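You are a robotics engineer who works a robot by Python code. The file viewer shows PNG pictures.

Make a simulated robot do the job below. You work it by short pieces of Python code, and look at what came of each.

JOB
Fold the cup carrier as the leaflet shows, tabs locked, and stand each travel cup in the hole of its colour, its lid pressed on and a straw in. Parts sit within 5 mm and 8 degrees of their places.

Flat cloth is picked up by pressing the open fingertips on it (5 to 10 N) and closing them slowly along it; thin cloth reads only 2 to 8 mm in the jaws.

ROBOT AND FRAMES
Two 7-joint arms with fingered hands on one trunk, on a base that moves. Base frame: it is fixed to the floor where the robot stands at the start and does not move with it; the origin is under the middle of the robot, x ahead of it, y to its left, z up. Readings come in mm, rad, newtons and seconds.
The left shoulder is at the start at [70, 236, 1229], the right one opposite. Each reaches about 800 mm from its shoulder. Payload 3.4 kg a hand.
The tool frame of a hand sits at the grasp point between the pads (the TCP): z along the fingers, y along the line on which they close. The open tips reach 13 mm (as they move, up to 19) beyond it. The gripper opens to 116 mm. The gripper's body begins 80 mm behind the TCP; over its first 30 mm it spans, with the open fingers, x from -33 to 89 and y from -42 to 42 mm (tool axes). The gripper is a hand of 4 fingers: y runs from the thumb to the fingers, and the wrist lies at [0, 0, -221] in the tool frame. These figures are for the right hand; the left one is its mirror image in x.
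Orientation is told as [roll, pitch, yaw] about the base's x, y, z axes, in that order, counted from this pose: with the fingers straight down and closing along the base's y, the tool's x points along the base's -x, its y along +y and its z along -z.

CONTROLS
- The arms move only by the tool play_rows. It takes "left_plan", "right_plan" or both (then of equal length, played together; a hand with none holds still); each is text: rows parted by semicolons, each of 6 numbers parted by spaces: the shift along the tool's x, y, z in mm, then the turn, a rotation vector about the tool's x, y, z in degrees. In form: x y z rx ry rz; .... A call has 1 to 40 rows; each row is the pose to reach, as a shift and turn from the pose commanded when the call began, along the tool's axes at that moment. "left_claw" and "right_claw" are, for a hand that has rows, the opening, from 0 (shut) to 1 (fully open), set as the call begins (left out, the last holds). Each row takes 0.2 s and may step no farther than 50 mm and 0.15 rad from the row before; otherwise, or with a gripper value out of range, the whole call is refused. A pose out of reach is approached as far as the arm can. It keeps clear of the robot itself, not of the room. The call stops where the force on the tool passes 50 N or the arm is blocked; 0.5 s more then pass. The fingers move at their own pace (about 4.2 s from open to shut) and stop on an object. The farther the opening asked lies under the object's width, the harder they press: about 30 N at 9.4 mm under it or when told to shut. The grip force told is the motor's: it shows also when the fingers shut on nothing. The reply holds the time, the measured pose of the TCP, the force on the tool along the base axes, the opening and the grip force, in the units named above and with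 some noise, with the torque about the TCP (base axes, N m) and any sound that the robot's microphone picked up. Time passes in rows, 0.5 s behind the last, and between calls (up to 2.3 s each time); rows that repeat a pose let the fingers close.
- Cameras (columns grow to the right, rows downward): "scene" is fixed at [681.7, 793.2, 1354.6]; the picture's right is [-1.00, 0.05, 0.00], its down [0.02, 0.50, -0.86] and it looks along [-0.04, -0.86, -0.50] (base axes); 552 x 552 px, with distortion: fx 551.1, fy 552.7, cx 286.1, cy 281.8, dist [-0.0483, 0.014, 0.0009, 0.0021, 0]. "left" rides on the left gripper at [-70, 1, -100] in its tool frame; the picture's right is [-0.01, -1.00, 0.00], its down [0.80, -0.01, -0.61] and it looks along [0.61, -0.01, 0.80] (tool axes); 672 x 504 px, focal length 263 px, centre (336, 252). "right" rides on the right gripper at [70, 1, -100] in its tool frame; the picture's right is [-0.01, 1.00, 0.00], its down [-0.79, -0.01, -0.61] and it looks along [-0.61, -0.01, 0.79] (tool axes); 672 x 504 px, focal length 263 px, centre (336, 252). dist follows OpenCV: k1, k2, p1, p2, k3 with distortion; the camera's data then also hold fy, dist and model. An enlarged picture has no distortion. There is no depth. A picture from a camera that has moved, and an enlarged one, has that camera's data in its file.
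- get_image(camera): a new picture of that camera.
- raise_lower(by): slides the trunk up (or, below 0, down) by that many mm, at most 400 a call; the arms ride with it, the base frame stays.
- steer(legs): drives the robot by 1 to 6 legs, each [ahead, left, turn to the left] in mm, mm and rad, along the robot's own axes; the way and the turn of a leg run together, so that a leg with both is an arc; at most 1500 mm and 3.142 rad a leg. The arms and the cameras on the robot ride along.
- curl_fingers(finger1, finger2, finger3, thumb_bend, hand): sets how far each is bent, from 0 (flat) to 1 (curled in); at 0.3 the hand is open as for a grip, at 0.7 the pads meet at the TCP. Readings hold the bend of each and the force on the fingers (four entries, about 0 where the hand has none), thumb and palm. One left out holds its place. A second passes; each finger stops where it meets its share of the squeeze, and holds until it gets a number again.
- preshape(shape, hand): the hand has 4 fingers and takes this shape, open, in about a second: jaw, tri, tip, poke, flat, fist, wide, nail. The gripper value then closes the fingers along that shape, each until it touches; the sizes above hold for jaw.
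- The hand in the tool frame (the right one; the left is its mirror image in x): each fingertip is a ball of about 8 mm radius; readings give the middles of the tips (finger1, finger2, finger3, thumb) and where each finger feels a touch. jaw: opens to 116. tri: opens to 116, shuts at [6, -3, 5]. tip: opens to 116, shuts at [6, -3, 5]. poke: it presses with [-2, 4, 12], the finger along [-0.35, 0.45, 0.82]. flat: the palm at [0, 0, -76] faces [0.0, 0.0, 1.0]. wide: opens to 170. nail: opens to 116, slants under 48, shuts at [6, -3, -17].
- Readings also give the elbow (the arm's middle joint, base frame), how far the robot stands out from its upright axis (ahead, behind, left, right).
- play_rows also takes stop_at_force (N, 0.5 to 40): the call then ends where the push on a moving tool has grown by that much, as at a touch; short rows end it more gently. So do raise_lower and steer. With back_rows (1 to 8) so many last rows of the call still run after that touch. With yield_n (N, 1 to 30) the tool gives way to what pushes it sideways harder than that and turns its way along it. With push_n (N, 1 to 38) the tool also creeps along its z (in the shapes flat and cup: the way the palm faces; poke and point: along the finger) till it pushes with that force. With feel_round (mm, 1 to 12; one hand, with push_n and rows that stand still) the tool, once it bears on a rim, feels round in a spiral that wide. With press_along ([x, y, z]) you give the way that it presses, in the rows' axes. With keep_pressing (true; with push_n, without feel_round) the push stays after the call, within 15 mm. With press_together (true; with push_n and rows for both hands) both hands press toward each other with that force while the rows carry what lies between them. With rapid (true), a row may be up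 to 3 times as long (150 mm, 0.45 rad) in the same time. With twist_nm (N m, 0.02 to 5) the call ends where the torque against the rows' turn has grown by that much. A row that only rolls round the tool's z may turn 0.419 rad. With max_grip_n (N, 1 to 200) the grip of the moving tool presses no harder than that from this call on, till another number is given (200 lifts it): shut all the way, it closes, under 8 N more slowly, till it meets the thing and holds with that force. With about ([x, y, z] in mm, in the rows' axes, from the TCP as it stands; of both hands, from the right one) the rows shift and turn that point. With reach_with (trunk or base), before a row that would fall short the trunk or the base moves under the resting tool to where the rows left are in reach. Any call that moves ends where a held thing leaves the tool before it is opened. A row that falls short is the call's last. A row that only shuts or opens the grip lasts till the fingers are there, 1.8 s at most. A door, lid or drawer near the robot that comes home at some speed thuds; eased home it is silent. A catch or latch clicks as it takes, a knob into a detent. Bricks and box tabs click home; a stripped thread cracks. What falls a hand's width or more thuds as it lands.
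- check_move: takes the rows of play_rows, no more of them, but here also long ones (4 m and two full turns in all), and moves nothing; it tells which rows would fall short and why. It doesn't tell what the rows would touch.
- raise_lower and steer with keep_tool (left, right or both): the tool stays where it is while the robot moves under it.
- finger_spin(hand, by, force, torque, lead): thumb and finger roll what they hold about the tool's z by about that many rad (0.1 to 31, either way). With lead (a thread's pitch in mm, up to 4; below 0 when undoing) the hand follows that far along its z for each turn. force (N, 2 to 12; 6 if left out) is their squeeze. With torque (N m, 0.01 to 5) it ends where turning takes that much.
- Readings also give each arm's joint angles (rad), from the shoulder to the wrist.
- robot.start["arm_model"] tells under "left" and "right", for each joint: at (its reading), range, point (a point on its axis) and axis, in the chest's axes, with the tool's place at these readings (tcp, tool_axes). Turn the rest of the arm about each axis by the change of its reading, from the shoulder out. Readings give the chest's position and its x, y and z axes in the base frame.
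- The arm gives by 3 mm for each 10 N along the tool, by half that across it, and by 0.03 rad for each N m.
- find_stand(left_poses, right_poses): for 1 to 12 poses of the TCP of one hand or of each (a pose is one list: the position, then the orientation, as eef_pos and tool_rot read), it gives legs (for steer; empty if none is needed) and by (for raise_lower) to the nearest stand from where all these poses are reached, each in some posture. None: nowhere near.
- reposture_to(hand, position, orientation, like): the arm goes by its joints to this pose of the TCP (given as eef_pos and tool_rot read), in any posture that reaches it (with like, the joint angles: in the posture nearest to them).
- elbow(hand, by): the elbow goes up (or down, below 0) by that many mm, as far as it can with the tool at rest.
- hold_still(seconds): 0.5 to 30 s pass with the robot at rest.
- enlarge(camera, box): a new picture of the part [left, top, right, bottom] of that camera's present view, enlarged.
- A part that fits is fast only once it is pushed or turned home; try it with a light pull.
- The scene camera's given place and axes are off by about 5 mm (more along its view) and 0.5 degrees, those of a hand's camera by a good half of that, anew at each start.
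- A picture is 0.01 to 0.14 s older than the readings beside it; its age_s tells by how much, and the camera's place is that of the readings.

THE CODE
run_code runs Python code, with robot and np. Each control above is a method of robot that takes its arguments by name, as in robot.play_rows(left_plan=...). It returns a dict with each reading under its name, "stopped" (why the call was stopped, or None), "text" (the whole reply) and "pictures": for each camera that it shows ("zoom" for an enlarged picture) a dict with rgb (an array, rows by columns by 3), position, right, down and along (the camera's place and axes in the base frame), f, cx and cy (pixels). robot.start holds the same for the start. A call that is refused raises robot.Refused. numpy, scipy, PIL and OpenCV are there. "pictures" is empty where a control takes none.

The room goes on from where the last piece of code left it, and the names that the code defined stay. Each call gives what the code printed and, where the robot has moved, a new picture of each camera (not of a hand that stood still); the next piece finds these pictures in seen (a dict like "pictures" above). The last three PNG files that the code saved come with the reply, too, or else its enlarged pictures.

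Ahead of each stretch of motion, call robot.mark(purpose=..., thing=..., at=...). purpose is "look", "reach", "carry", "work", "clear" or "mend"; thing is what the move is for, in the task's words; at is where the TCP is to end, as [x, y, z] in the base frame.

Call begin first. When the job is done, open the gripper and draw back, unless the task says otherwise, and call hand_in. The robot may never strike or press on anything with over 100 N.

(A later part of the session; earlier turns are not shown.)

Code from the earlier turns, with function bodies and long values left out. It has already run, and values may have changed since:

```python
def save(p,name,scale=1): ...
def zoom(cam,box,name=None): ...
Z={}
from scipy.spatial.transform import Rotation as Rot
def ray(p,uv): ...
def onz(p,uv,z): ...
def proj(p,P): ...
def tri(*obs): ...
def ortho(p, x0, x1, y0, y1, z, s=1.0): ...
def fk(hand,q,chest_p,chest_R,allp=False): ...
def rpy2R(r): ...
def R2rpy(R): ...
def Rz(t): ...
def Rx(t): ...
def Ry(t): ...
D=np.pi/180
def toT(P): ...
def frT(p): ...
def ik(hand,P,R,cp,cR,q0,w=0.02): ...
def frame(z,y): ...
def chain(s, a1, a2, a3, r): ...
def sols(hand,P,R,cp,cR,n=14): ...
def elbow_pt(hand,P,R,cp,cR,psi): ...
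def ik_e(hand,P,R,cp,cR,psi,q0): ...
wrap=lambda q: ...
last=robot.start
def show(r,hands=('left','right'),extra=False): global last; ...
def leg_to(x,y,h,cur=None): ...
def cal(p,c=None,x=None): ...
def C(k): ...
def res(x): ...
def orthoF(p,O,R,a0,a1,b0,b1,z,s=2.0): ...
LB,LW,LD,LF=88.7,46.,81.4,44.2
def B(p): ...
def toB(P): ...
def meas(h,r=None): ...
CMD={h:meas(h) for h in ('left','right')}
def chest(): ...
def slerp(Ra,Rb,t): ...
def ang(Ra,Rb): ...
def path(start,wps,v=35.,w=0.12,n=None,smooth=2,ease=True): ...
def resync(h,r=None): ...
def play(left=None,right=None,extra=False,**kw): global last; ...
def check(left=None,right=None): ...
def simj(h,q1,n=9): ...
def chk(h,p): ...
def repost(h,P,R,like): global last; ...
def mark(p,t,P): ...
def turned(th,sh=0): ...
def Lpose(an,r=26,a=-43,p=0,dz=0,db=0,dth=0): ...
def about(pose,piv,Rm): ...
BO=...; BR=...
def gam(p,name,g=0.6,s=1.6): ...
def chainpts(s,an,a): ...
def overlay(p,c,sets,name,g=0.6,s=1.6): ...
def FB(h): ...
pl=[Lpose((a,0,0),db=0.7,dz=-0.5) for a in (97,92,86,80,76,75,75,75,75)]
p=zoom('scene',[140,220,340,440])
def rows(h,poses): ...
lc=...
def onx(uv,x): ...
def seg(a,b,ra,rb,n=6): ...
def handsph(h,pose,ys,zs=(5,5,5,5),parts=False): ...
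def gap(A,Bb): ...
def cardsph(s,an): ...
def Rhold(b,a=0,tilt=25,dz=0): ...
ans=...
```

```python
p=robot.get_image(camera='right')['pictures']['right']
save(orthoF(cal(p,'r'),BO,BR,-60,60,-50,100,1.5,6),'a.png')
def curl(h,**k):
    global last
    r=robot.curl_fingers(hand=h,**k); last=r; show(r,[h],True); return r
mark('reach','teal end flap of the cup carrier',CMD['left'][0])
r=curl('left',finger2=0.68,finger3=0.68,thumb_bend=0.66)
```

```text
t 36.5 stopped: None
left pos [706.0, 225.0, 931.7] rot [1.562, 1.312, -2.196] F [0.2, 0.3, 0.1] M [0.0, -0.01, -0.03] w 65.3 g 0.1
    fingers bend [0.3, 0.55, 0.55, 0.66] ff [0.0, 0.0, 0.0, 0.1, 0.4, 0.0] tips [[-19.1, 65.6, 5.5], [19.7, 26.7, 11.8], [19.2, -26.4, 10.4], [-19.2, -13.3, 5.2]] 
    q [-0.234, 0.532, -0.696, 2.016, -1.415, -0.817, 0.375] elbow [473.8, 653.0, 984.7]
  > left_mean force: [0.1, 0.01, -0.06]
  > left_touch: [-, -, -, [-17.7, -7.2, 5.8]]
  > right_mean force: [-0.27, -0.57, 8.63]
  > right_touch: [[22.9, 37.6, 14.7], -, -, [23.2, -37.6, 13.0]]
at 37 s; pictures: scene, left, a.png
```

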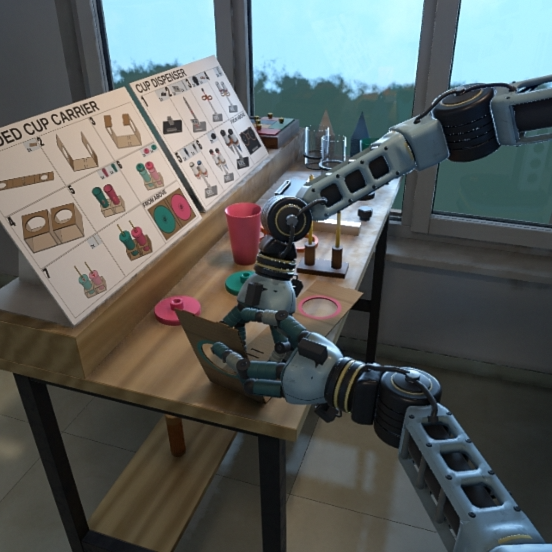

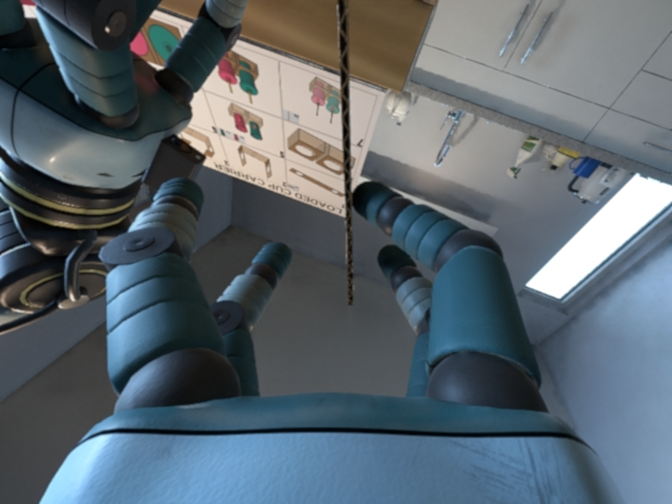

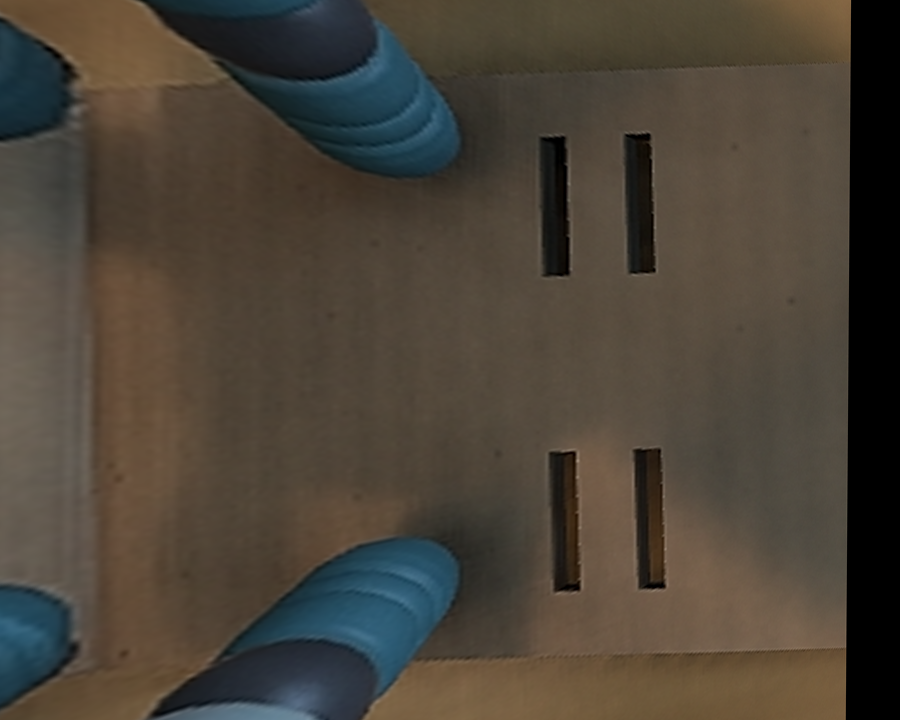

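```python
BO=B([-0.4,-0.4,0]); BR=Rz(1.7*D)@BR
r=play(left=[Lpose((75,0,0),dz=-0.5)],extra=True)
r=curl('left',finger2=0.8,finger3=0.8)
```

```text
t 37.4 stopped: None
left pos [702.3, 225.7, 931.6] rot [1.556, 1.308, -2.171] F [0.1, 0.3, 0.3] M [0.02, 0.03, 0.0] w 67.0 g 0.2
    fingers bend [0.3, 0.66, 0.66, 0.67] ff [0.0, 0.0, 0.2, 0.0, 0.0, 0.1] tips [[-19.1, 65.6, 5.5], [19.5, 12.9, 6.2], [19.5, -12.1, 6.1], [-18.5, -15.8, 5.3]] 
    q [-0.243, 0.504, -0.707, 2.016, -1.428, -0.848, 0.354] elbow [466.9, 647.1, 983.0]
right pos [694.7, 127.1, 824.9] rot [0.004, -0.433, 0.957] F [-1.2, -0.6, 8.6] M [-0.12, 0.11, -0.02] w 53.7 g 0.1
    jaw bend [0.52, 0.51, 0.51, 0.52] ff [4.9, 0.0, 0.0, 0.0, 4.0, 0.1] tips [[18.9, 34.8, 4.3], [-19.8, 35.5, 5.1], [-19.6, -34.9, 5.2], [17.5, -34.8, 4.3]] 
    q [1.297, 0.106, -1.852, 0.997, -1.299, 0.843, 0.744] elbow [367.0, -10.2, 1148.4]
  > right_touch: [[23.2, 37.5, 13.0], -, -, [22.8, -37.7, 12.9]]
  > left joints allow a turn about the tool's z of: [3.491, -2.618]
t 38.5 stopped: None
left pos [702.6, 225.6, 931.7] rot [1.556, 1.308, -2.173] F [0.8, -0.2, 0.4] M [0.02, 0.03, 0.01] w 65.0 g 6.2
    fingers bend [0.3, 0.71, 0.71, 0.67] ff [0.0, 5.7, 5.9, 0.1, 0.0, 0.1] tips [[-19.1, 65.6, 5.5], [19.7, 7.3, 4.2], [18.8, -7.1, 4.8], [-19.4, -14.0, 5.5]] 
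    q [-0.241, 0.503, -0.705, 2.016, -1.428, -0.848, 0.354] elbow [468.9, 644.6, 982.0]
  > left_mean force: [0.41, -0.24, 0.05]
  > left_touch: [-, [18.3, 1.3, 3.5], [18.9, -2.2, 3.8], -]
  > right_mean force: [-1.58, 0.49, 9.27]
  > right_touch: [[23.0, 38.3, 14.3], -, -, [22.8, -37.8, 14.0]]
at 39 s; pictures: scene, left
```

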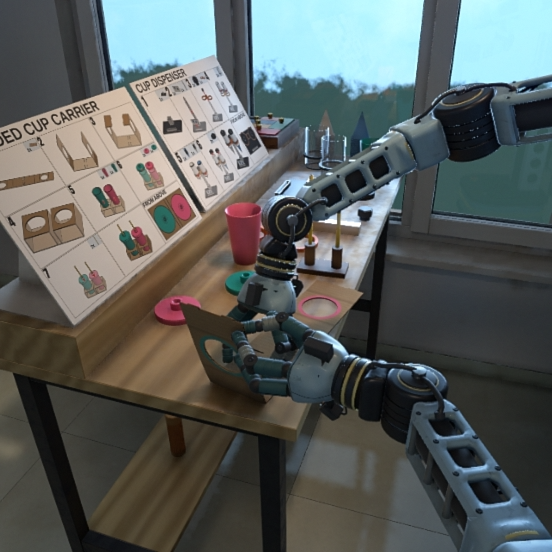

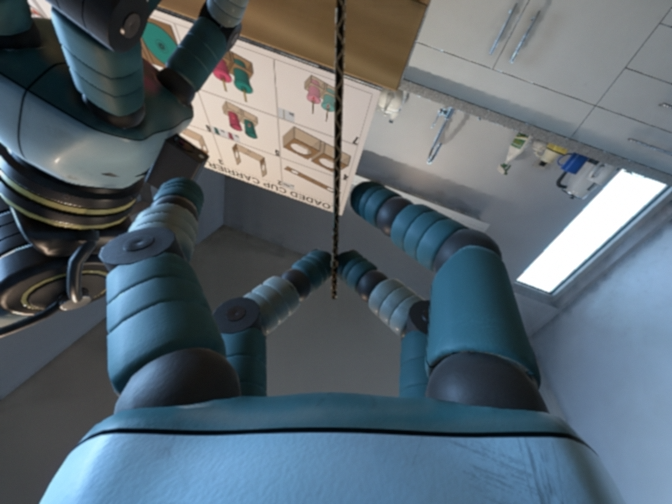

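```python
P,R=CMD['right']
pr=path(CMD['right'],[(P+[0,0,22],R),Rhold(-68,3,30,18),Rhold(-68,3,30,3)],v=25)+[Rhold(-68,3,30,-1),Rhold(-68,3,30,-3.5),Rhold(-68,3,30,-4)]
mark('reach','base of the cup carrier, to hold it down',pr[-1][0])
r=play(left=[CMD['left']],right=pr,max_grip_n=200,extra=True)
r=curl('left',finger1=0,finger2=0.9,finger3=0.9)
```

```text
t 40.7 stopped: None
left pos [699.9, 224.9, 930.4] rot [1.555, 1.308, -2.173] F [-0.1, -1.4, 0.4] M [0.02, -0.01, 0.0] w 65.0 g 5.6
    fingers bend [0.3, 0.71, 0.71, 0.67] ff [0.1, 6.0, 6.0, 0.0, 0.1, 0.0] tips [[-19.1, 65.6, 5.5], [19.7, 7.3, 4.2], [18.8, -7.1, 4.8], [-19.4, -14.0, 5.5]] 
    q [-0.243, 0.503, -0.709, 2.016, -1.431, -0.85, 0.358] elbow [472.1, 645.4, 984.2]
right pos [645.1, 48.2, 826.7] rot [-0.001, -0.524, 0.989] F [0.6, -0.3, 8.2] M [-0.04, 0.13, -0.03] w 54.6 g 0.1
    jaw bend [0.51, 0.51, 0.51, 0.51] ff [5.0, 0.0, 0.0, 0.0, 2.8, 0.0] tips [[19.2, 36.5, 4.1], [-19.7, 34.8, 4.6], [-19.6, -34.9, 5.2], [18.5, -34.9, 5.0]] 
    q [1.258, 0.422, -1.773, 1.178, -1.223, 0.84, 0.496] elbow [303.2, -67.7, 1144.4]
  > left_touch: [-, [18.0, 2.1, 3.8], [19.4, -2.0, 3.3], -]
  > right_touch: [[23.1, 39.5, 13.1], -, -, [23.5, -39.0, 13.6]]
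  > left joints allow a turn about the tool's z of: [3.491, -2.618]
  > right joints allow a turn about the tool's z of: [2.967, -3.491]
t 41.9 stopped: None
left pos [700.4, 224.9, 930.3] rot [1.555, 1.308, -2.175] F [0.5, -0.5, 0.4] M [0.01, 0.03, -0.01] w 92.3 g 7.3
    fingers bend [0.0, 0.71, 0.71, 0.67] ff [0.0, 7.1, 7.2, 0.0, 0.1, 0.0] tips [[-19.3, 91.9, -11.4], [19.7, 7.3, 4.2], [19.3, -6.8, 3.3], [-19.4, -14.0, 5.5]] 
    q [-0.241, 0.503, -0.707, 2.014, -1.429, -0.848, 0.356] elbow [468.4, 643.9, 982.5]
  > left_mean force: [-0.02, -0.8, 0.08]
  > left_touch: [-, [17.7, 1.5, 2.3], [19.8, -2.6, 2.7], -]
  > right_mean force: [-0.42, 1.05, 8.4]
  > right_touch: [[23.3, 39.2, 12.9], -, -, [22.7, -39.4, 13.1]]
at 42 s; pictures: scene, right, left
```

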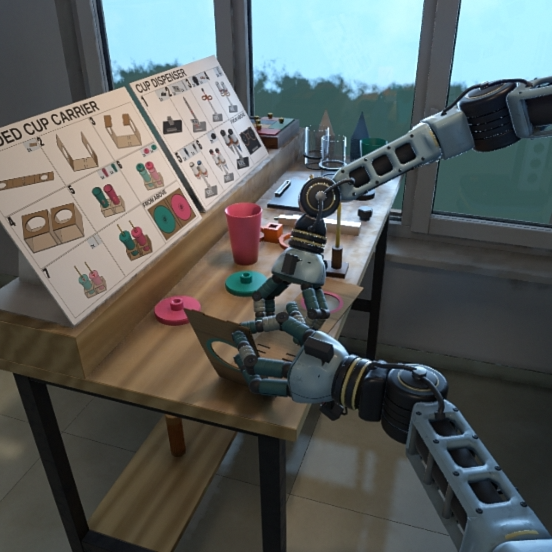

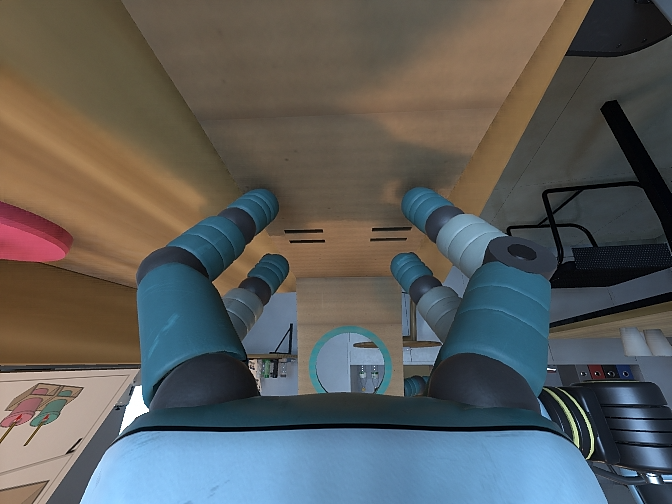

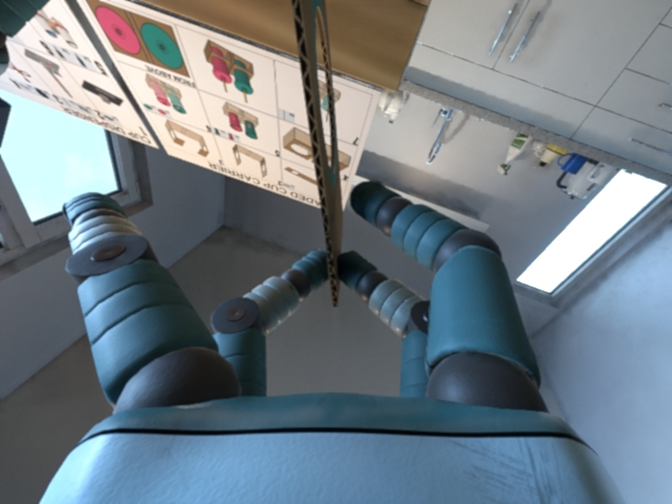

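```python
p=zoom('right',[250,170,450,320]); Z['r9']=p; gam(p,'a.png',0.8,1.5)
p=zoom('scene',[170,260,370,420]); Z['s9']=p
overlay(p,'s',[chainpts(1,(75,0,0),a) for a in (-49.7,49.7)]+[chainpts(-1,(0,0,0),a) for a in (-49.7,49.7)],'b.png',0.6,2)
save(orthoF(C('s9'),BO,BR,-100,100,-300,120,1.5,3),'c.png')
```

```text
at 42 s; pictures: a.png, b.png, c.png
```

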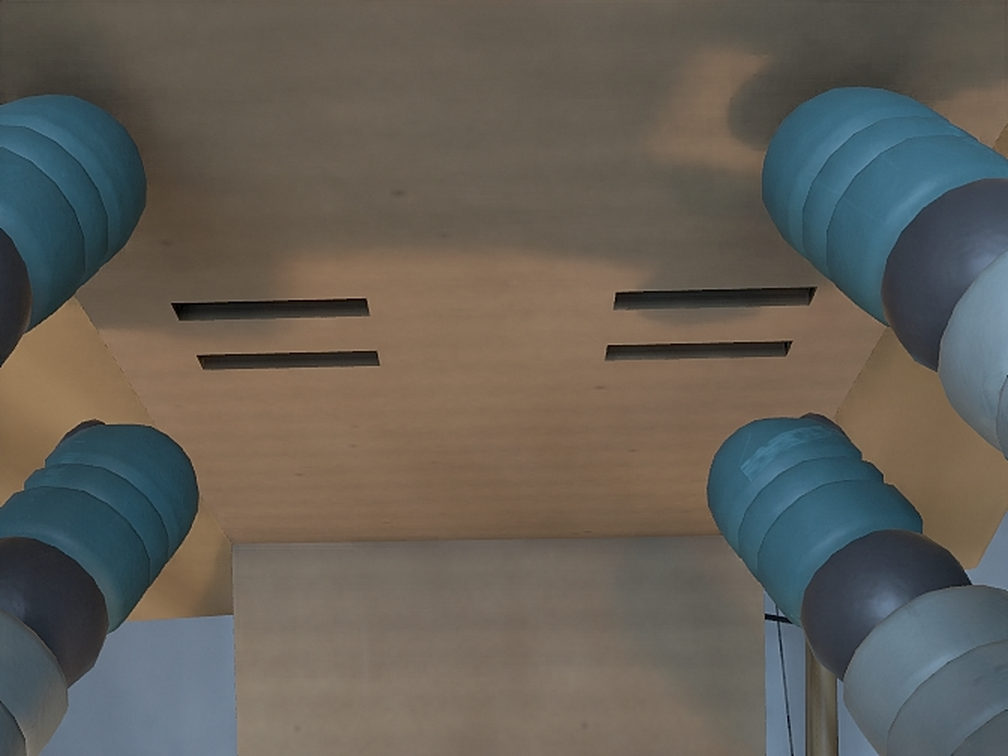

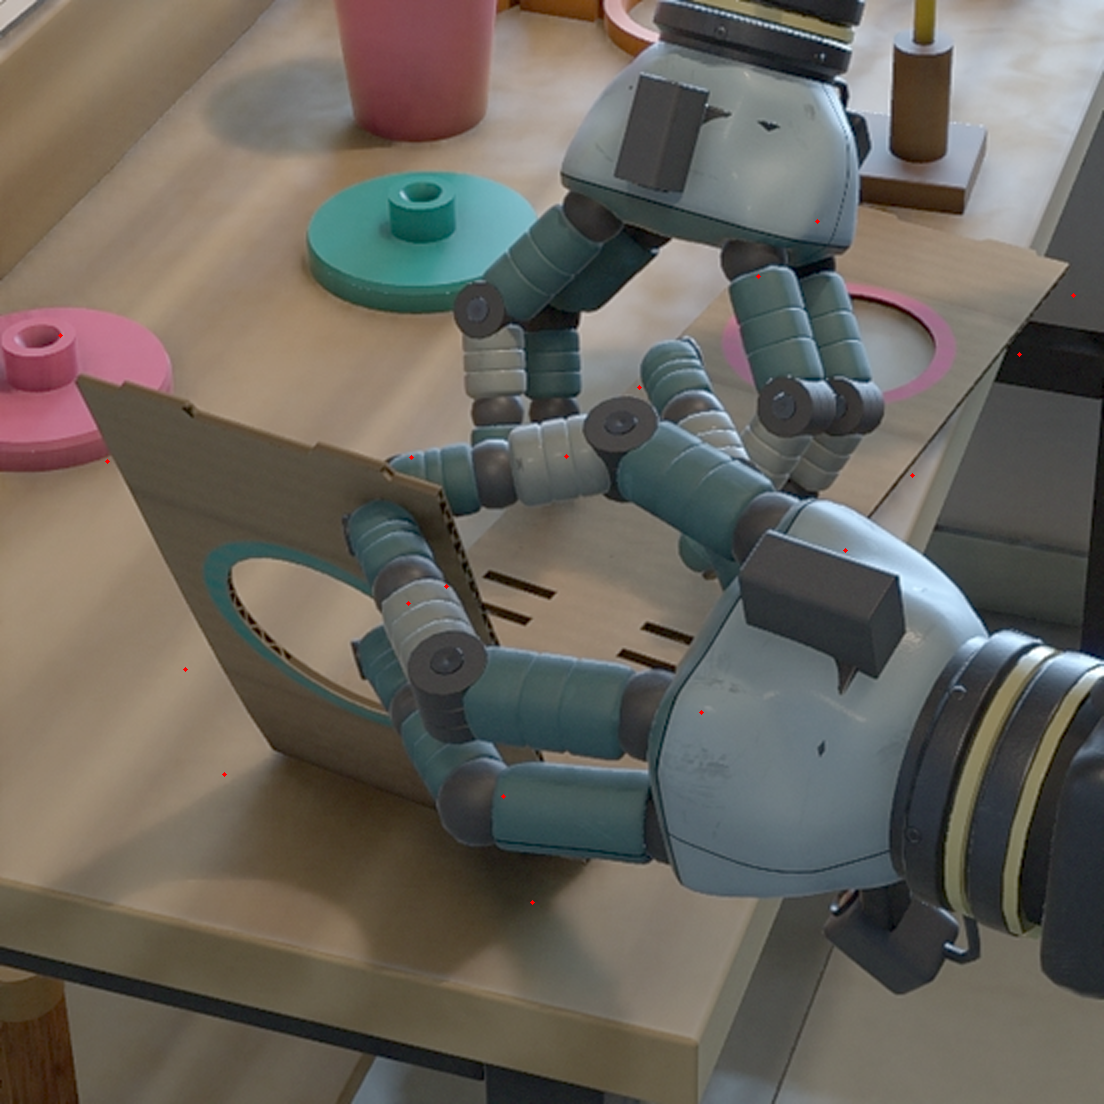

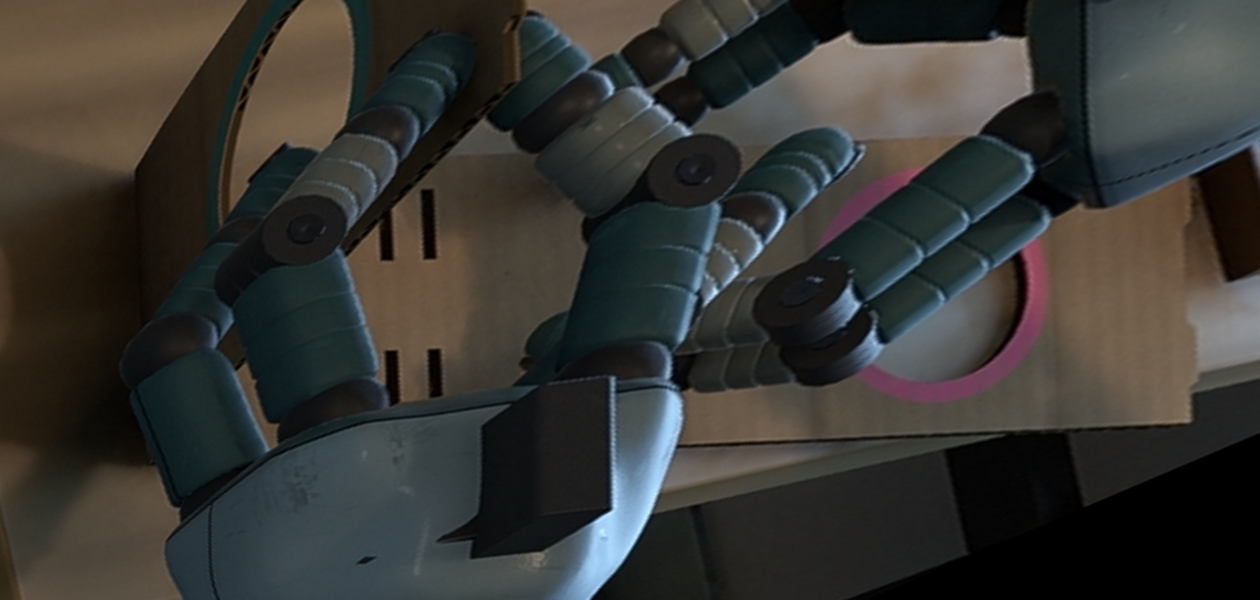

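```python
def fit2d(model,obs):
    m=np.array(model,float)[:,:2]; o=np.array(obs)[:,:2]; mc,oc=m.mean(0),o.mean(0)
    a,b=m-mc,o-oc; th=np.arctan2((a[:,0]*b[:,1]-a[:,1]*b[:,0]).sum(),(a*b).sum())
    R=Rz(th); O=oc-R[:2,:2]@mc; return np.r_[O,803.2],R,th/D,(m@R[:2,:2].T+O-o)
mod=[(26.8,-7.3),(-26.8,-7.3),(26.8,7.3),(-26.8,7.3),(49.7,87.2),(-49.7,87.2)]
ob=[onz(C('r9'),np.array(uv)/1.5,804.7) for uv in [(271,309.5),(714,298.5),(289,360),(698,350.5),(232,543),(765,534)]]
print([toB(o) for o in ob]); O,R,th,e=fit2d(mod,ob); print(toB(O),th,e)
mod2=[(26.8,-7.3),(26.8,7.3),(-49.7,-260.3),(49.7,90)]
ob2=[onz(C('s9'),np.array(uv)/2,z) for uv,z in [((520,585),804.7),((496,610),804.7),((1067,262),804.7),((273,749),802)]]
O2,R2,th2,e2=fit2d(mod2,ob2); print(toB(O2),th2,e2)
BO=O; BR=Rz((th+th2)/2*D)
P,R=meas('left'); print('pinch',toB(P+R@[19,0,4]),BR.T@R)
P,R=meas('right'); tipR=toB(P+R@[19,0,5]); print('hold',tipR)
ans=[(90,45,70),(90,60,90),(90,70,90),(90,80,90),(90,90,90)]
for t,ys in [(30,[35]*4),(45,[35]*4),(42,[35,10,10,35]),(50,[35]*4)]:
    HR=handsph('right',Rhold(tipR[1]-8*(t-30)*D,tipR[0],t),ys); print(t,ys,'cam height',(HR[0][HR[1]=='cam'][:,2]-HR[0][HR[1]=='cam'][:,3]).min()-802)
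    print([gap(handsph('left',Lpose(an,dth=15),[92,8,8,14],[-11,5,5,5]),HR) for an in ans])
    print([gap(cardsph(1,an),HR)[0] for an in ans])
print(chk('left',[Lpose(an,dth=15) for an in ans]))
```

```text
[array([ 23.321, -24.052,   1.5  ]), array([-29.196, -26.112,   1.5  ]), array([22.67 , -9.723,  1.5  ]), array([-29.887, -11.768,   1.5  ]), array([41.619, 70.402,  1.5  ]), array([-56.277,  66.971,   1.5  ])]
[ -3.393 -18.088   0.   ] -31.170781469439653 [[ 0.202 -0.367]
 [-0.777  0.03 ]
 [ 0.372 -0.169]
 [-0.582  0.192]
 [ 1.198  0.091]
 [-0.414  0.222]]
[ -1.523 -16.941   0.   ] -31.35969586979813 [[ 0.325 -1.076]
 [ 0.649 -0.341]
 [-1.704 -0.986]
 [ 0.73   2.403]]
pinch [-35.246 147.083 145.431] [[ 0.015 -0.041  0.999]
 [ 0.259 -0.965 -0.043]
 [ 0.966  0.26  -0.004]]
hold [  4.509 -51.314   9.778]
30 [35, 35, 35, 35] cam height 59.46087062764161
[(32.7, 'f3', 'f2'), (4.9, 'f3', 'f2'), (3.2, 'f3', 'f2'), (-2.0, 'f4', 'f2'), (-4.0, 'f4', 'f2')]
[21.5, 10.8, 5.5, 11.5, 16.2]
45 [35, 35, 35, 35] cam height 29.49087296526011
[(46.5, 'f3', 'f2'), (17.4, 'f3', 'f2'), (11.1, 'f3', 'f2'), (9.1, 'f3', 'f2'), (4.1, 'f4', 'f2')]
[34.2, 14.5, 14.2, 20.9, 24.3]
42 [35, 10, 10, 35] cam height 35.765790110131775
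[(44.1, 'f3', 'f2'), (19.0, 'f3', 'f2'), (18.6, 'f3', 'f2'), (12.1, 'f4', 'f2'), (12.4, 'f4', 'f2')]
[32.1, 13.7, 12.2, 18.9, 22.6]
50 [35, 35, 35, 35] cam height 18.804422193678306
[(48.9, 'f2', 'f2'), (21.5, 'f3', 'f2'), (13.1, 'f3', 'f2'), (11.7, 'f3', 'f2'), (6.4, 'f4', 'f2')]
[36.7, 16.6, 17.8, 24.4, 27.5]
every row is in reach
at 42 s; pictures: scene
```

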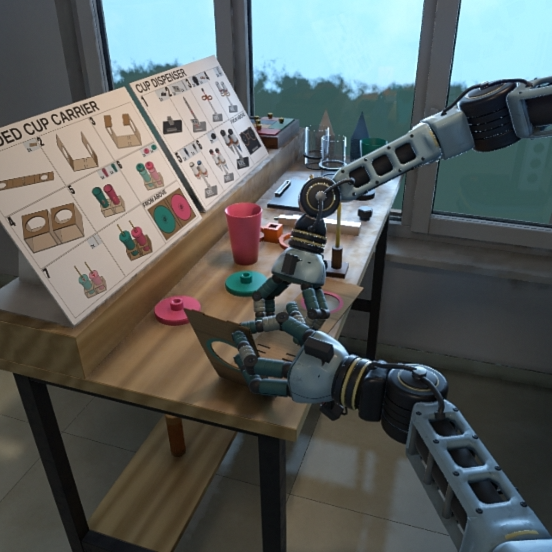

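```python
Z['l9']=zoom('left',[260,200,400,320]); gam(Z['l9'],'a.png',0.7,1.5)
P,R=meas('left')
Lf=cal(robot.get_image(camera='left')['pictures']['left'],'l')
X,e=tri((C('s9'),(220.5,244.5)),(Lf,(336,306))); print(toB(X),R.T@(X-P),e)
tips=[P+R@t for t in last['left_fingertips']]
Pr,Rr=meas('right'); tips+=[Pr+Rr@t for t in last['right_fingertips']]
p=zoom('scene',[220,300,320,400]); overlay(p,'s',[tips,chainpts(1,(68,0,0),-49.7)],'b.png',0.6,2)
```

```text
[-47.296 152.28  159.277] [33.535 -0.928 -8.32 ] [0.0, 0.0]
at 42 s; pictures: a.png, b.png
```

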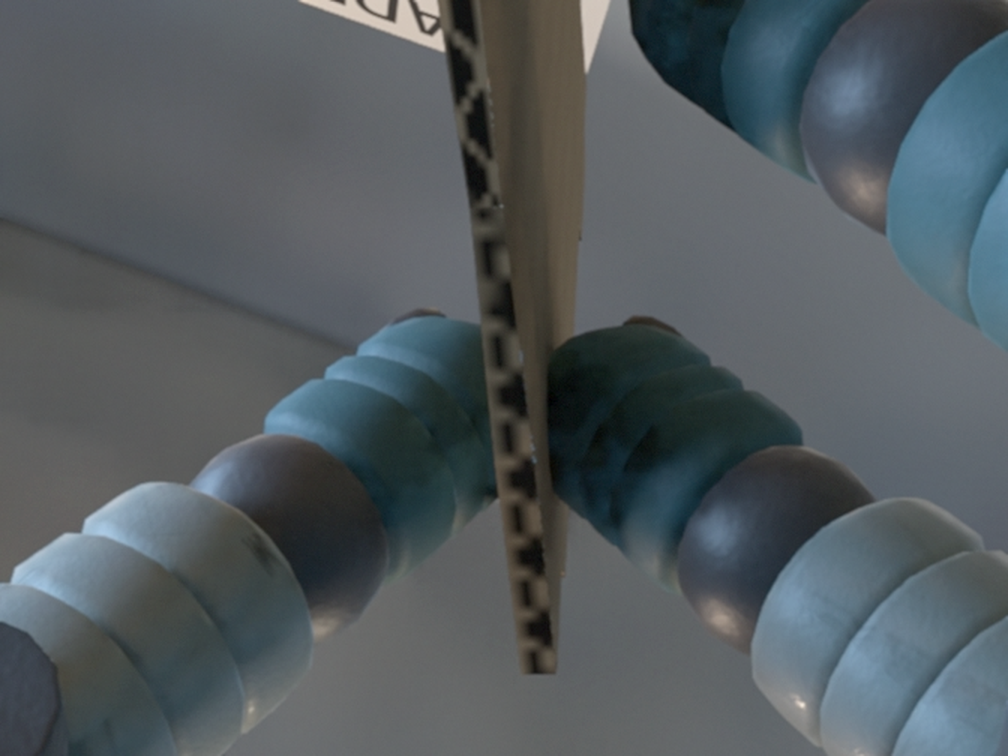

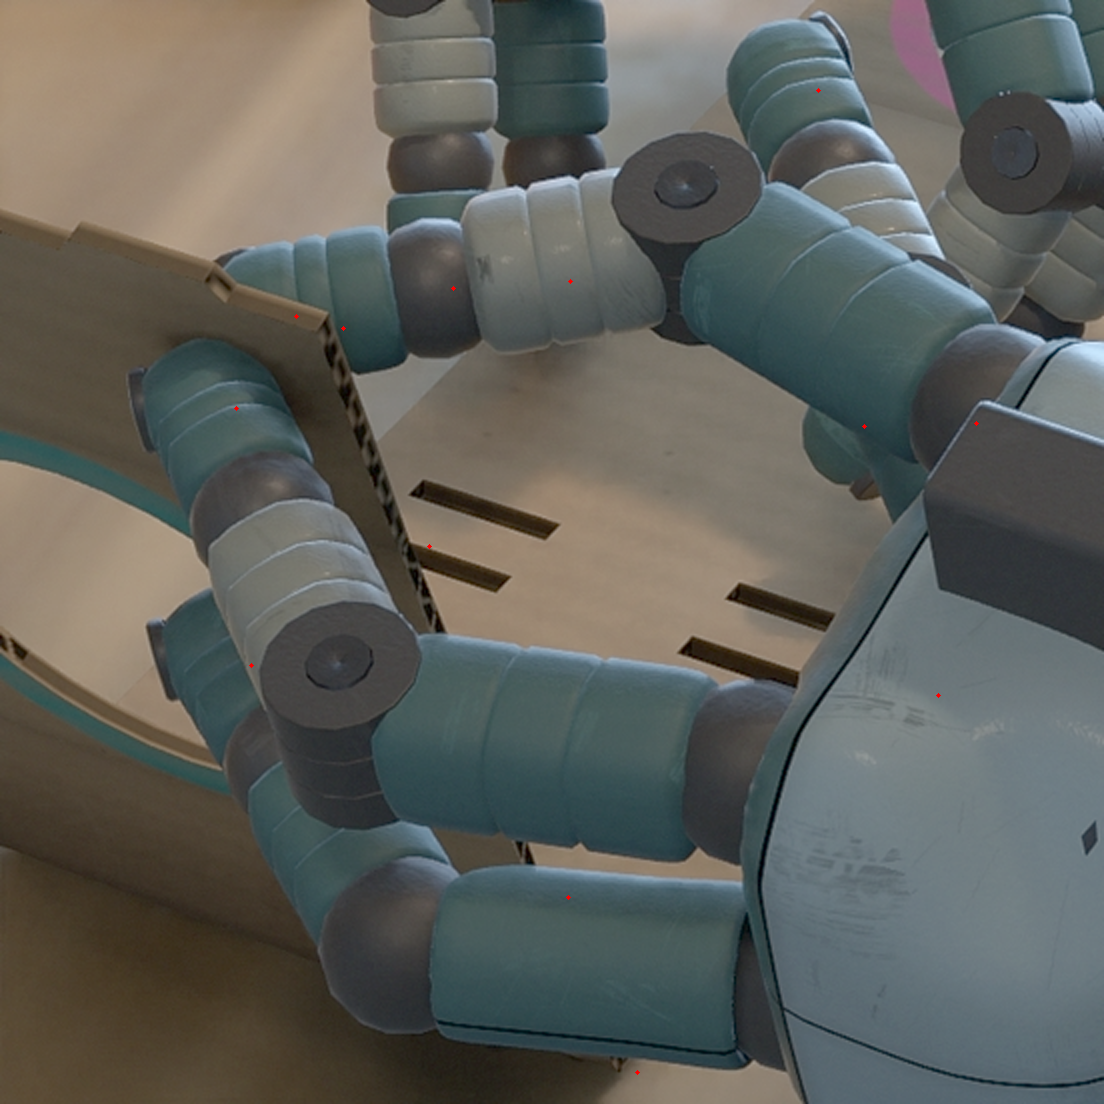

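```python
BO=B([1.0,0,0])
def LP(an,**k): return Lpose(an,r=29.7,a=-36.3,**k)
fin=[LP((90,45,60),dth=8,p=8),LP((90,65,85),dth=15,p=15),LP((90,90,90),dth=15,p=18),LP((90,90,90),dth=25,p=25)]
print(chk('left',fin))
for f in fin[2:]:
    S,l=handsph('left',f,[92,8,8,14],[-11,5,5,5]); i=(S[:,2]-S[:,3]).argmin(); print(l[i],S[i,2]-S[i,3]-801.7,toT(S[i,:3]))
def interp_fold(keys,fn,step=7):
    keys=np.array(keys,float); c=np.r_[0,np.cumsum([max(abs((b-a)[:4].sum()),abs(b-a).max()) for a,b in zip(keys[:-1],keys[1:])])]
    n=int(np.ceil(c[-1]/step))+1; s=np.ones(n); s[0]=.5; s[-1]=.5; s=np.cumsum(s)/s.sum()*c[-1]
    return [fn(*[np.interp(x,c,keys[:,j]) for j in range(keys.shape[1])]) for x in s]
fL=lambda a1,a2,a3,dth,p: LP((a1,a2,a3),dth=dth,p=p)
pl=interp_fold([(66,2,5,3,0),(82,12,20,4,2),(90,30,45,6,5),(90,48,65,9,9)],fL)
print(len(pl),toB(pl[0][0]),toB(CMD['left'][0]))
mark('work','teal side of the cup carrier: fold wall, flap and deck',fin[2][0])
r=curl('right',finger2=0.67,finger3=0.67)
P,R=CMD['right']; tp=P+R@[19,0,5]
pr=[]
for t in np.linspace(0,1,9)[1:]:
    Pn,Rn=about((P,R),tp,Rot.from_rotvec(BR[:,0]*12*D*t).as_matrix()); pr.append((Pn+BR@[0,-1.7*t,-1.0*t],Rn))
r=play(left=pl+[pl[-1]]*2,right=pr,extra=True); print(FB('left'),FB('right'))
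p=zoom('scene',[170,260,370,420]); overlay(p,'s',[chainpts(1,(90,48,65),a) for a in (-49.7,49.7)],'a.png',0.6,1.6)
```

```text
every row is in reach
f3 6.988134816645356 [-93.595 -40.773  20.188]
f3 3.2010655129985253 [-92.063 -42.447  16.401]
21 [-41.246 137.683 129.145] [-39.803 143.273 129.32 ]
t 42.9 stopped: None
right pos [645.2, 48.1, 826.9] rot [0.002, -0.524, 0.99] F [-0.6, 0.9, 9.0] M [-0.02, 0.18, 0.06] w 56.1 g 4.6
    fingers bend [0.51, 0.66, 0.66, 0.51] ff [6.5, 0.0, 0.0, 0.1, 2.8, 0.0] tips [[18.9, 35.8, 5.4], [-19.4, 14.6, 5.2], [-19.1, -14.2, 4.6], [18.6, -35.3, 5.0]] 
    q [1.258, 0.421, -1.772, 1.173, -1.222, 0.845, 0.494] elbow [307.2, -68.0, 1145.3]
  > left_mean force: [0.03, -0.82, 0.24]
  > left_touch: [-, [18.2, 1.9, 2.6], [18.7, -1.3, 2.9], -]
  > right_mean force: [-0.54, 1.02, 9.63]
  > right_touch: [[22.7, 38.7, 13.8], -, -, [23.3, -39.5, 13.6]]
t 47.5 stopped: None
left pos [637.9, 115.3, 902.3] rot [-1.473, -0.549, 0.842] F [2.3, -2.2, -0.4] M [-0.1, 0.05, 0.09] w 92.3 g 9.4
    fingers bend [0.0, 0.71, 0.7, 0.67] ff [0.1, 9.7, 10.0, 0.1, 0.1, 0.0] tips [[-19.3, 91.9, -11.4], [19.7, 7.3, 4.2], [18.9, -8.6, 4.0], [-19.4, -14.0, 5.5]] 
    q [-0.026, 0.237, -0.944, 1.756, -1.368, -0.904, -2.154] elbow [463.7, 558.3, 956.6]
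right pos [643.4, 42.9, 829.4] rot [0.01, -0.739, 0.98] F [-0.8, 2.4, 12.0] M [-0.04, 0.05, -0.02] w 55.5 g 6.4
    fingers bend [0.51, 0.67, 0.67, 0.52] ff [5.6, 0.1, 0.0, 0.0, 6.6, 0.1] tips [[18.9, 35.8, 5.4], [-19.0, 12.5, 4.7], [-18.4, -12.7, 5.9], [18.4, -34.8, 4.8]] 
    q [1.117, 0.482, -1.606, 1.107, -1.038, 0.86, 0.204] elbow [283.9, -71.1, 1115.2]
  > left_mean force: [2.33, -2.2, 0.04]
  > left_touch: [-, [17.0, 2.0, 3.0], [20.8, -5.0, 4.4], -]
  > right_mean force: [-0.73, 2.37, 12.5]
  > right_touch: [[23.3, 39.8, 13.8], -, -, [23.1, -37.4, 13.5]]
  > left joints allow a turn about the tool's z of: [0.873, -5.061]
  > right joints allow a turn about the tool's z of: [3.316, -3.142]
(array([ 3.133, -0.671,  0.04 ]), array([-0.111, -0.009,  0.09 ])) (array([-1.854,  1.647, 12.5  ]), array([-0.06 ,  0.022, -0.02 ]))
at 48 s; pictures: scene, right, left, a.png
```

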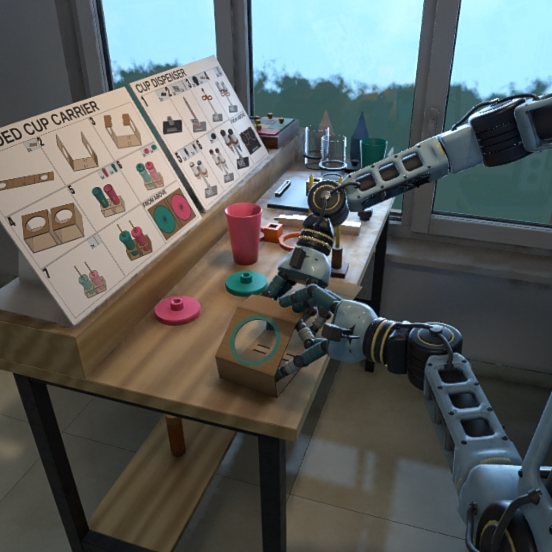

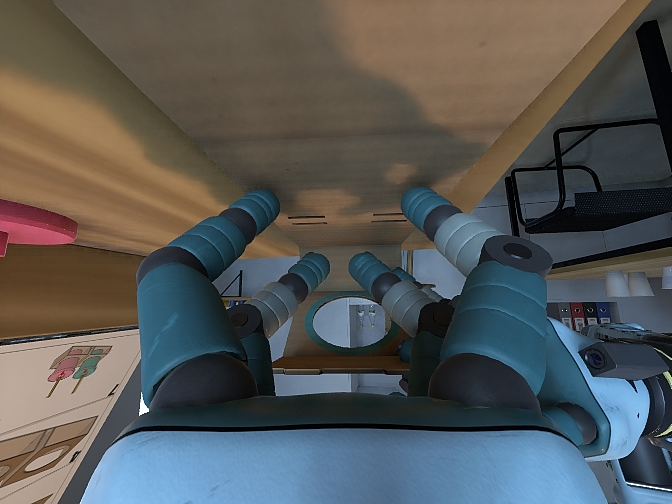

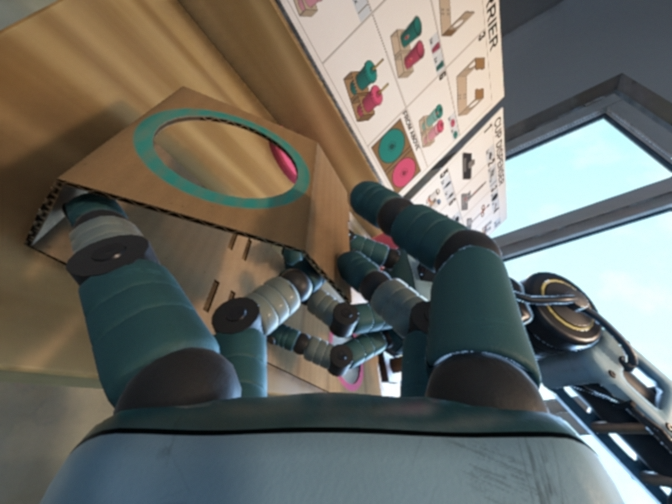

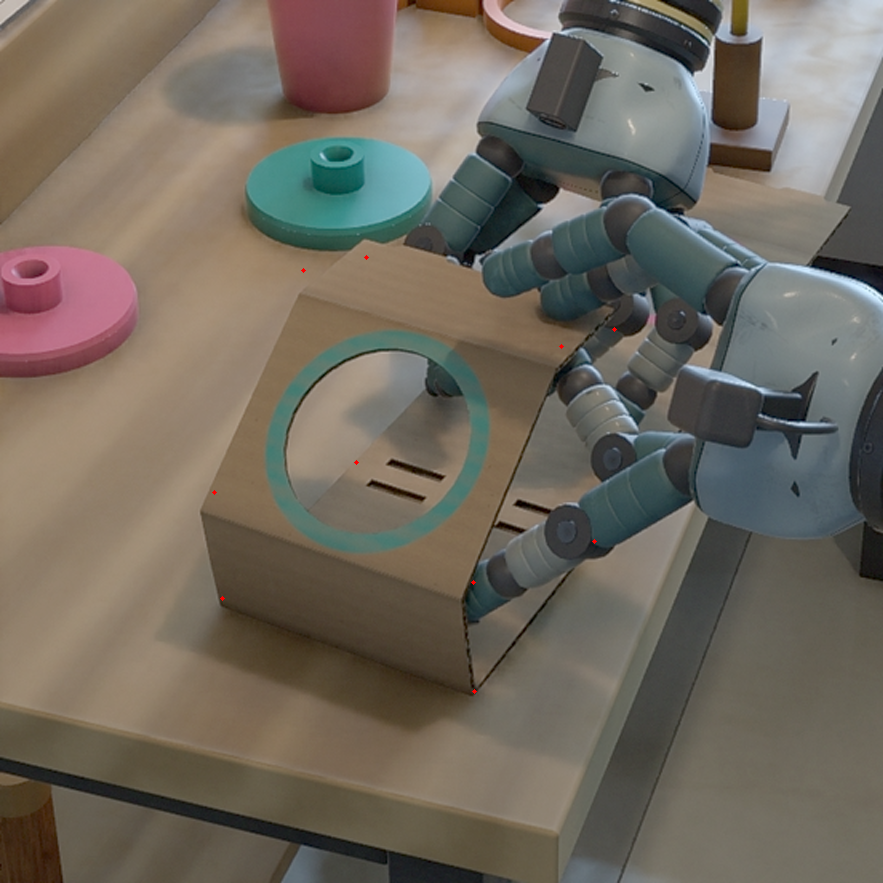

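```python
Z['s10']=p; Z['l10']=seen['left']
def ona(p,uv,a):
    o,d=ray(p,uv); o=toB(o); d=BR.T@d; return o+d*(a-o[0])/d[0]
def angs(pts,s=1):
    d=np.diff(np.array(pts)[:,1:],axis=0); t=np.unwrap(np.arctan2(d[:,1],s*d[:,0]))/D
    return np.diff(np.r_[0,t]).round(1),t[-1].round(1),np.linalg.norm(d,axis=1).round(1)
far=[ona(C('s10'),np.array(uv)/1.6,49.7) for uv in [(222,604),(202,513),(300,293),(364,240)]]
near=[ona(C('s10'),np.array(uv)/1.6,-49.7) for uv in [(474,694),(463,597),(556,371),(616,311)]]
nl=[ona(C('l10'),uv,-49.7) for uv in [(27,243),(60,181),(305,252),(347,297)]]
for x in (far,near,nl): print(np.array(x)[:,1:].round(1).tolist(),angs(x))
for a,b in [((474,694),(27,243)),((463,597),(60,181)),((556,371),(305,252)),((202,513),(183,87)),((300,293),(318,142))]:
    X,e=tri((C('s10'),np.array(a)/1.6),(C('l10'),b)); print(toB(X),e)
P,R=meas('left'); print([toB(P+R@t).round(1) for t in last['left_fingertips']])
HR=handsph('right',meas('right'),[35,13,13,35])
def sub(H,l): return H[0][H[1]==l],H[1][H[1]==l]
for an,dth,p_ in [((85,50,55),22,9),((85,50,55),22,-17),((85,40,65),22,-17),((85,35,80),25,-17),((85,40,85),25,-17),((85,45,85),25,0),((90,65,88),25,15),((90,90,90),25,25)]:
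    H=handsph('left',LP(an,dth=dth,p=p_),[92,8,8,14],[-11.4,5,5,5])
    print(an,dth,p_,gap(H,HR),gap(sub(H,'f1'),cardsph(1,an)),gap(sub(H,'f2'),sub(cardsph(1,an),'deck')))
```

```text
[[89.0, -2.4], [96.0, 42.1], [31.0, 92.6], [-11.5, 91.0]] (array([81. , 61.2, 39.9]), np.float64(182.2), array([45. , 82.3, 42.5]))
[[88.6, -1.4], [95.0, 44.4], [31.4, 92.7], [-13.5, 90.2]] (array([82. , 60.8, 40.4]), np.float64(183.2), array([46.3, 79.8, 44.9]))
[[90.5, -4.9], [97.1, 40.0], [28.5, 90.1], [-9.4, 89.2]] (array([81.7, 62.2, 37.4]), np.float64(181.3), array([45.4, 84.9, 37.9]))
[-51.508  90.49    0.268] [0.8, 0.8]
[-51.68   96.626  45.019] [1.4, 1.4]
[-47.053  26.264  88.433] [0.2, 0.2]
[47.887 98.296 43.667] [0.5, 0.5]
[49.664 31.166 92.395] [0.2, 0.2]
[array([-45.5,  82.5,  32.1]), array([-36. ,   3. ,  82.3]), array([-36. ,  -4.7,  96.2]), array([-28.6,  24.4, 120.7])]
(85, 50, 55) 22 9 (46.3, 'f2', 'f2') (-5.4, 'f1', 'wall') (16.6, 'f2', 'deck')
(85, 50, 55) 22 -17 (44.2, 'f3', 'f2') (8.7, 'f1', 'wall') (18.2, 'f2', 'deck')
(85, 40, 65) 22 -17 (58.1, 'f3', 'f2') (5.4, 'f1', 'wall') (18.2, 'f2', 'deck')
(85, 35, 80) 25 -17 (56.0, 'f3', 'f2') (19.6, 'f1', 'deck') (17.7, 'f2', 'deck')
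(85, 40, 85) 25 -17 (41.9, 'f3', 'f2') (25.1, 'f1', 'deck') (16.1, 'f2', 'deck')
(85, 45, 85) 25 0 (40.1, 'f3', 'f2') (27.6, 'f1', 'deck') (11.6, 'f2', 'deck')
(90, 65, 88) 25 15 (9.4, 'f3', 'f2') (33.3, 'f1', 'deck') (5.8, 'f2', 'deck')
(90, 90, 90) 25 25 (-5.2, 'f4', 'f2') (37.0, 'f1', 'deck') (2.0, 'f2', 'deck')
at 48 s; pictures: none, as the robot has not moved
```

```python
def LP(an,**k): return Lpose(an,r=30.5,a=-35.3,**k)
keys=[(82,61,40,29,9),(83,60,42,29,-16),(86,53,72,30,-17),(86,52,88,31,-10),(86,52,103,32,0)]
st_=interp_fold(keys,lambda *a:a,step=5.5); pl=[fL(*s) for s in st_]
print(toB(fL(*keys[0])[0]),toB(CMD['left'][0]))
for s_,f in zip(st_,pl):
    H=handsph('left',f,[92,8,8,14],[-11.4,5,5,5]); print(np.round(s_),gap(H,HR)[0],gap(sub(H,'f1'),cardsph(1,s_[:3]))[0],end=' | ')
t=chk('left',pl); print(t)
if t.startswith('every'):
    r=play(left=pl+[pl[-1]]*2,extra=True); print(FB('left'),FB('right'))
    p=zoom('scene',[170,260,370,420]); overlay(p,'s',[chainpts(1,keys[-1][:3],a) for a in (-49.7,49.7)],'a.png',0.6,1.6)
```

```text
[-37.266  16.213 103.303] [-38.266  17.447  99.222]
[82. 61. 40. 29.  6.] 38.1 2.0 | [82. 61. 41. 29.  1.] 37.8 3.0 | [83. 60. 41. 29. -5.] 37.0 5.1 | [ 83.  60.  42.  29. -10.] 35.9 7.9 | [ 83.  60.  42.  29. -15.] 34.6 10.9 | [ 83.  59.  47.  29. -16.] 31.9 8.2 | [ 84.  58.  52.  29. -16.] 29.2 5.3 | [ 85.  56.  58.  30. -17.] 26.4 4.3 | [ 85.  55.  63.  30. -17.] 23.7 7.0 | [ 86.  54.  69.  30. -17.] 21.1 12.0 | [ 86.  53.  74.  30. -16.] 19.2 18.3 | [ 86.  53.  80.  30. -14.] 18.0 24.7 | [ 86.  52.  85.  31. -11.] 17.5 30.5 | [86. 52. 90. 31. -8.] 17.7 35.7 | [86. 52. 95. 31. -5.] 18.4 40.0 | [ 86.  52. 100.  32.  -2.] 19.3 43.7 | [ 86.  52. 103.  32.   0.] 19.8 45.1 | every row is in reach
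t 51.9 stopped: None
left pos [636.0, 116.7, 894.9] rot [1.609, -1.519, -2.154] F [1.2, -0.7, -0.7] M [-0.07, -0.03, 0.04] w 93.0 g 8.6
    fingers bend [0.0, 0.7, 0.7, 0.67] ff [0.0, 9.0, 8.5, 0.0, 0.0, 0.0] tips [[-19.6, 92.6, -12.3], [18.9, 7.9, 4.1], [18.9, -8.6, 4.0], [-19.4, -14.0, 5.5]] 
    q [-0.271, -0.129, -0.635, 1.576, -1.993, -0.726, -2.983] elbow [360.9, 515.7, 964.8]
right pos [643.5, 42.7, 829.4] rot [0.009, -0.741, 0.979] F [0.2, 1.2, 13.1] M [-0.08, 0.05, -0.07] w 55.5 g 6.6
    fingers bend [0.51, 0.67, 0.67, 0.51] ff [5.6, 0.0, 0.0, 0.0, 6.7, 0.0] tips [[18.9, 35.8, 5.4], [-19.0, 12.5, 4.7], [-18.4, -12.7, 5.9], [19.5, -35.1, 4.9]] 
    q [1.115, 0.48, -1.604, 1.101, -1.038, 0.86, 0.202] elbow [284.7, -67.4, 1115.0]
  > left_mean force: [0.57, -0.44, -0.74]
  > left_touch: [-, [16.6, 3.2, 4.1], [20.6, -3.0, 3.9], -]
  > right_mean force: [-0.31, 1.91, 11.63]
  > right_touch: [[22.9, 38.9, 14.1], -, -, [23.8, -38.2, 13.0]]
  > left joints allow a turn about the tool's z of: [0.0, -5.934]
(array([ 0.716, -0.08 , -0.74 ]), array([-0.044, -0.062,  0.04 ])) (array([-1.256,  1.472, 11.63 ]), array([-0.094,  0.001, -0.07 ]))
at 52 s; pictures: scene, left, a.png
```

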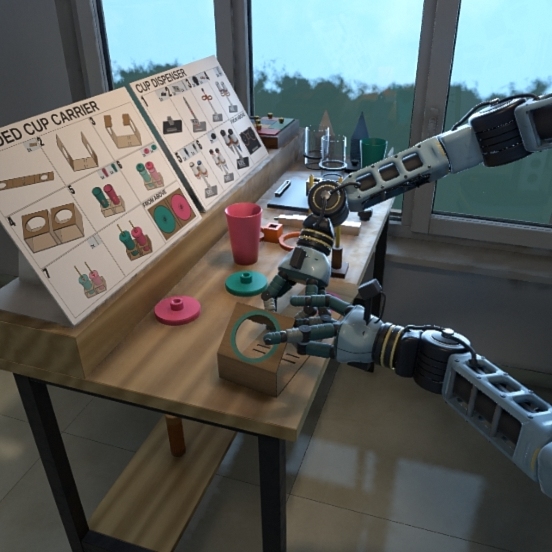

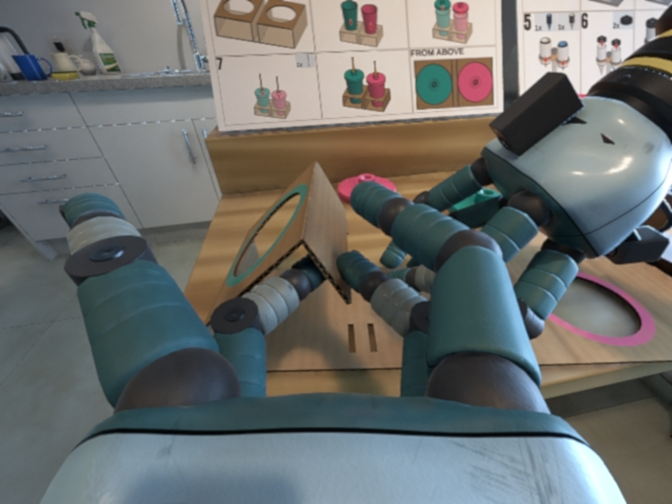

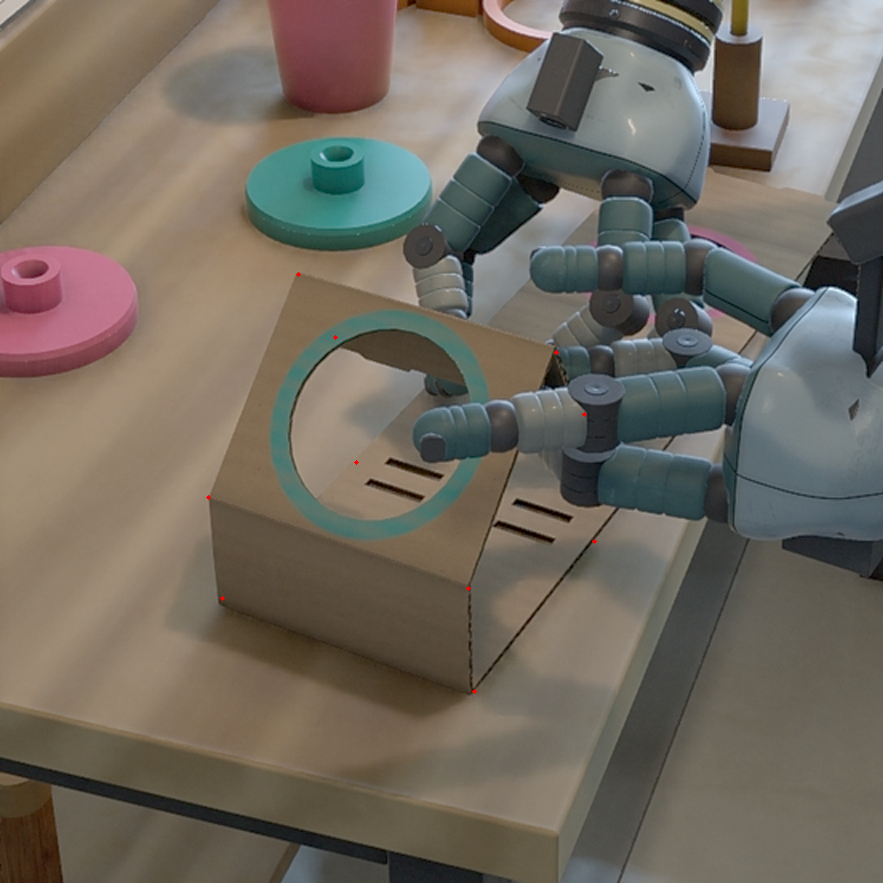

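```python
def LQ(b,z,roll=270,p=0,a=-35.3):
    R=BR@Rx(roll*D)@frame([np.cos(p*D),np.sin(p*D),0],[0,0,1]); return B([a,b,z])-R@np.array([19,0,5.]),R
for ro,pp in [(273,8),(270,8),(266,8),(270,4)]:
    print(ro,pp,chk('left',[LQ(13.6,25,ro,pp),LQ(13.6,13,ro,pp),LQ(6,13,ro,pp)]))
    H=handsph('left',LQ(6,14,ro,pp),[92,8,8,14],[-11.4,5,5,5]); S=H[0]; print(gap(H,HR),(S[:,2]-S[:,3]).min()-801.7)
```

```text
273 8 left hand would fall short: row 1, 2, 3 (row 1: the arm would meet the robot's body; short by 48.0 mm and 0.14 rad; another posture of the arm reaches the last pose; with reach_with the robot looks for a place from which the rows are in reach)
(7.3, 'f4', 'f2') -7.284157314022082
270 8 left hand would fall short: row 1 (row 1: the arm would meet the robot's body; short by 16.0 mm and 0.052 rad; another posture of the arm reaches the last pose; with reach_with the robot looks for a place from which the rows are in reach)
(8.0, 'f4', 'f2') -7.290722833165432
266 8 every row is in reach
(9.3, 'f4', 'f2') -7.279052873124783
270 4 every row is in reach
(10.5, 'f4', 'f2') -15.426850574881882
at 52 s; pictures: scene
```

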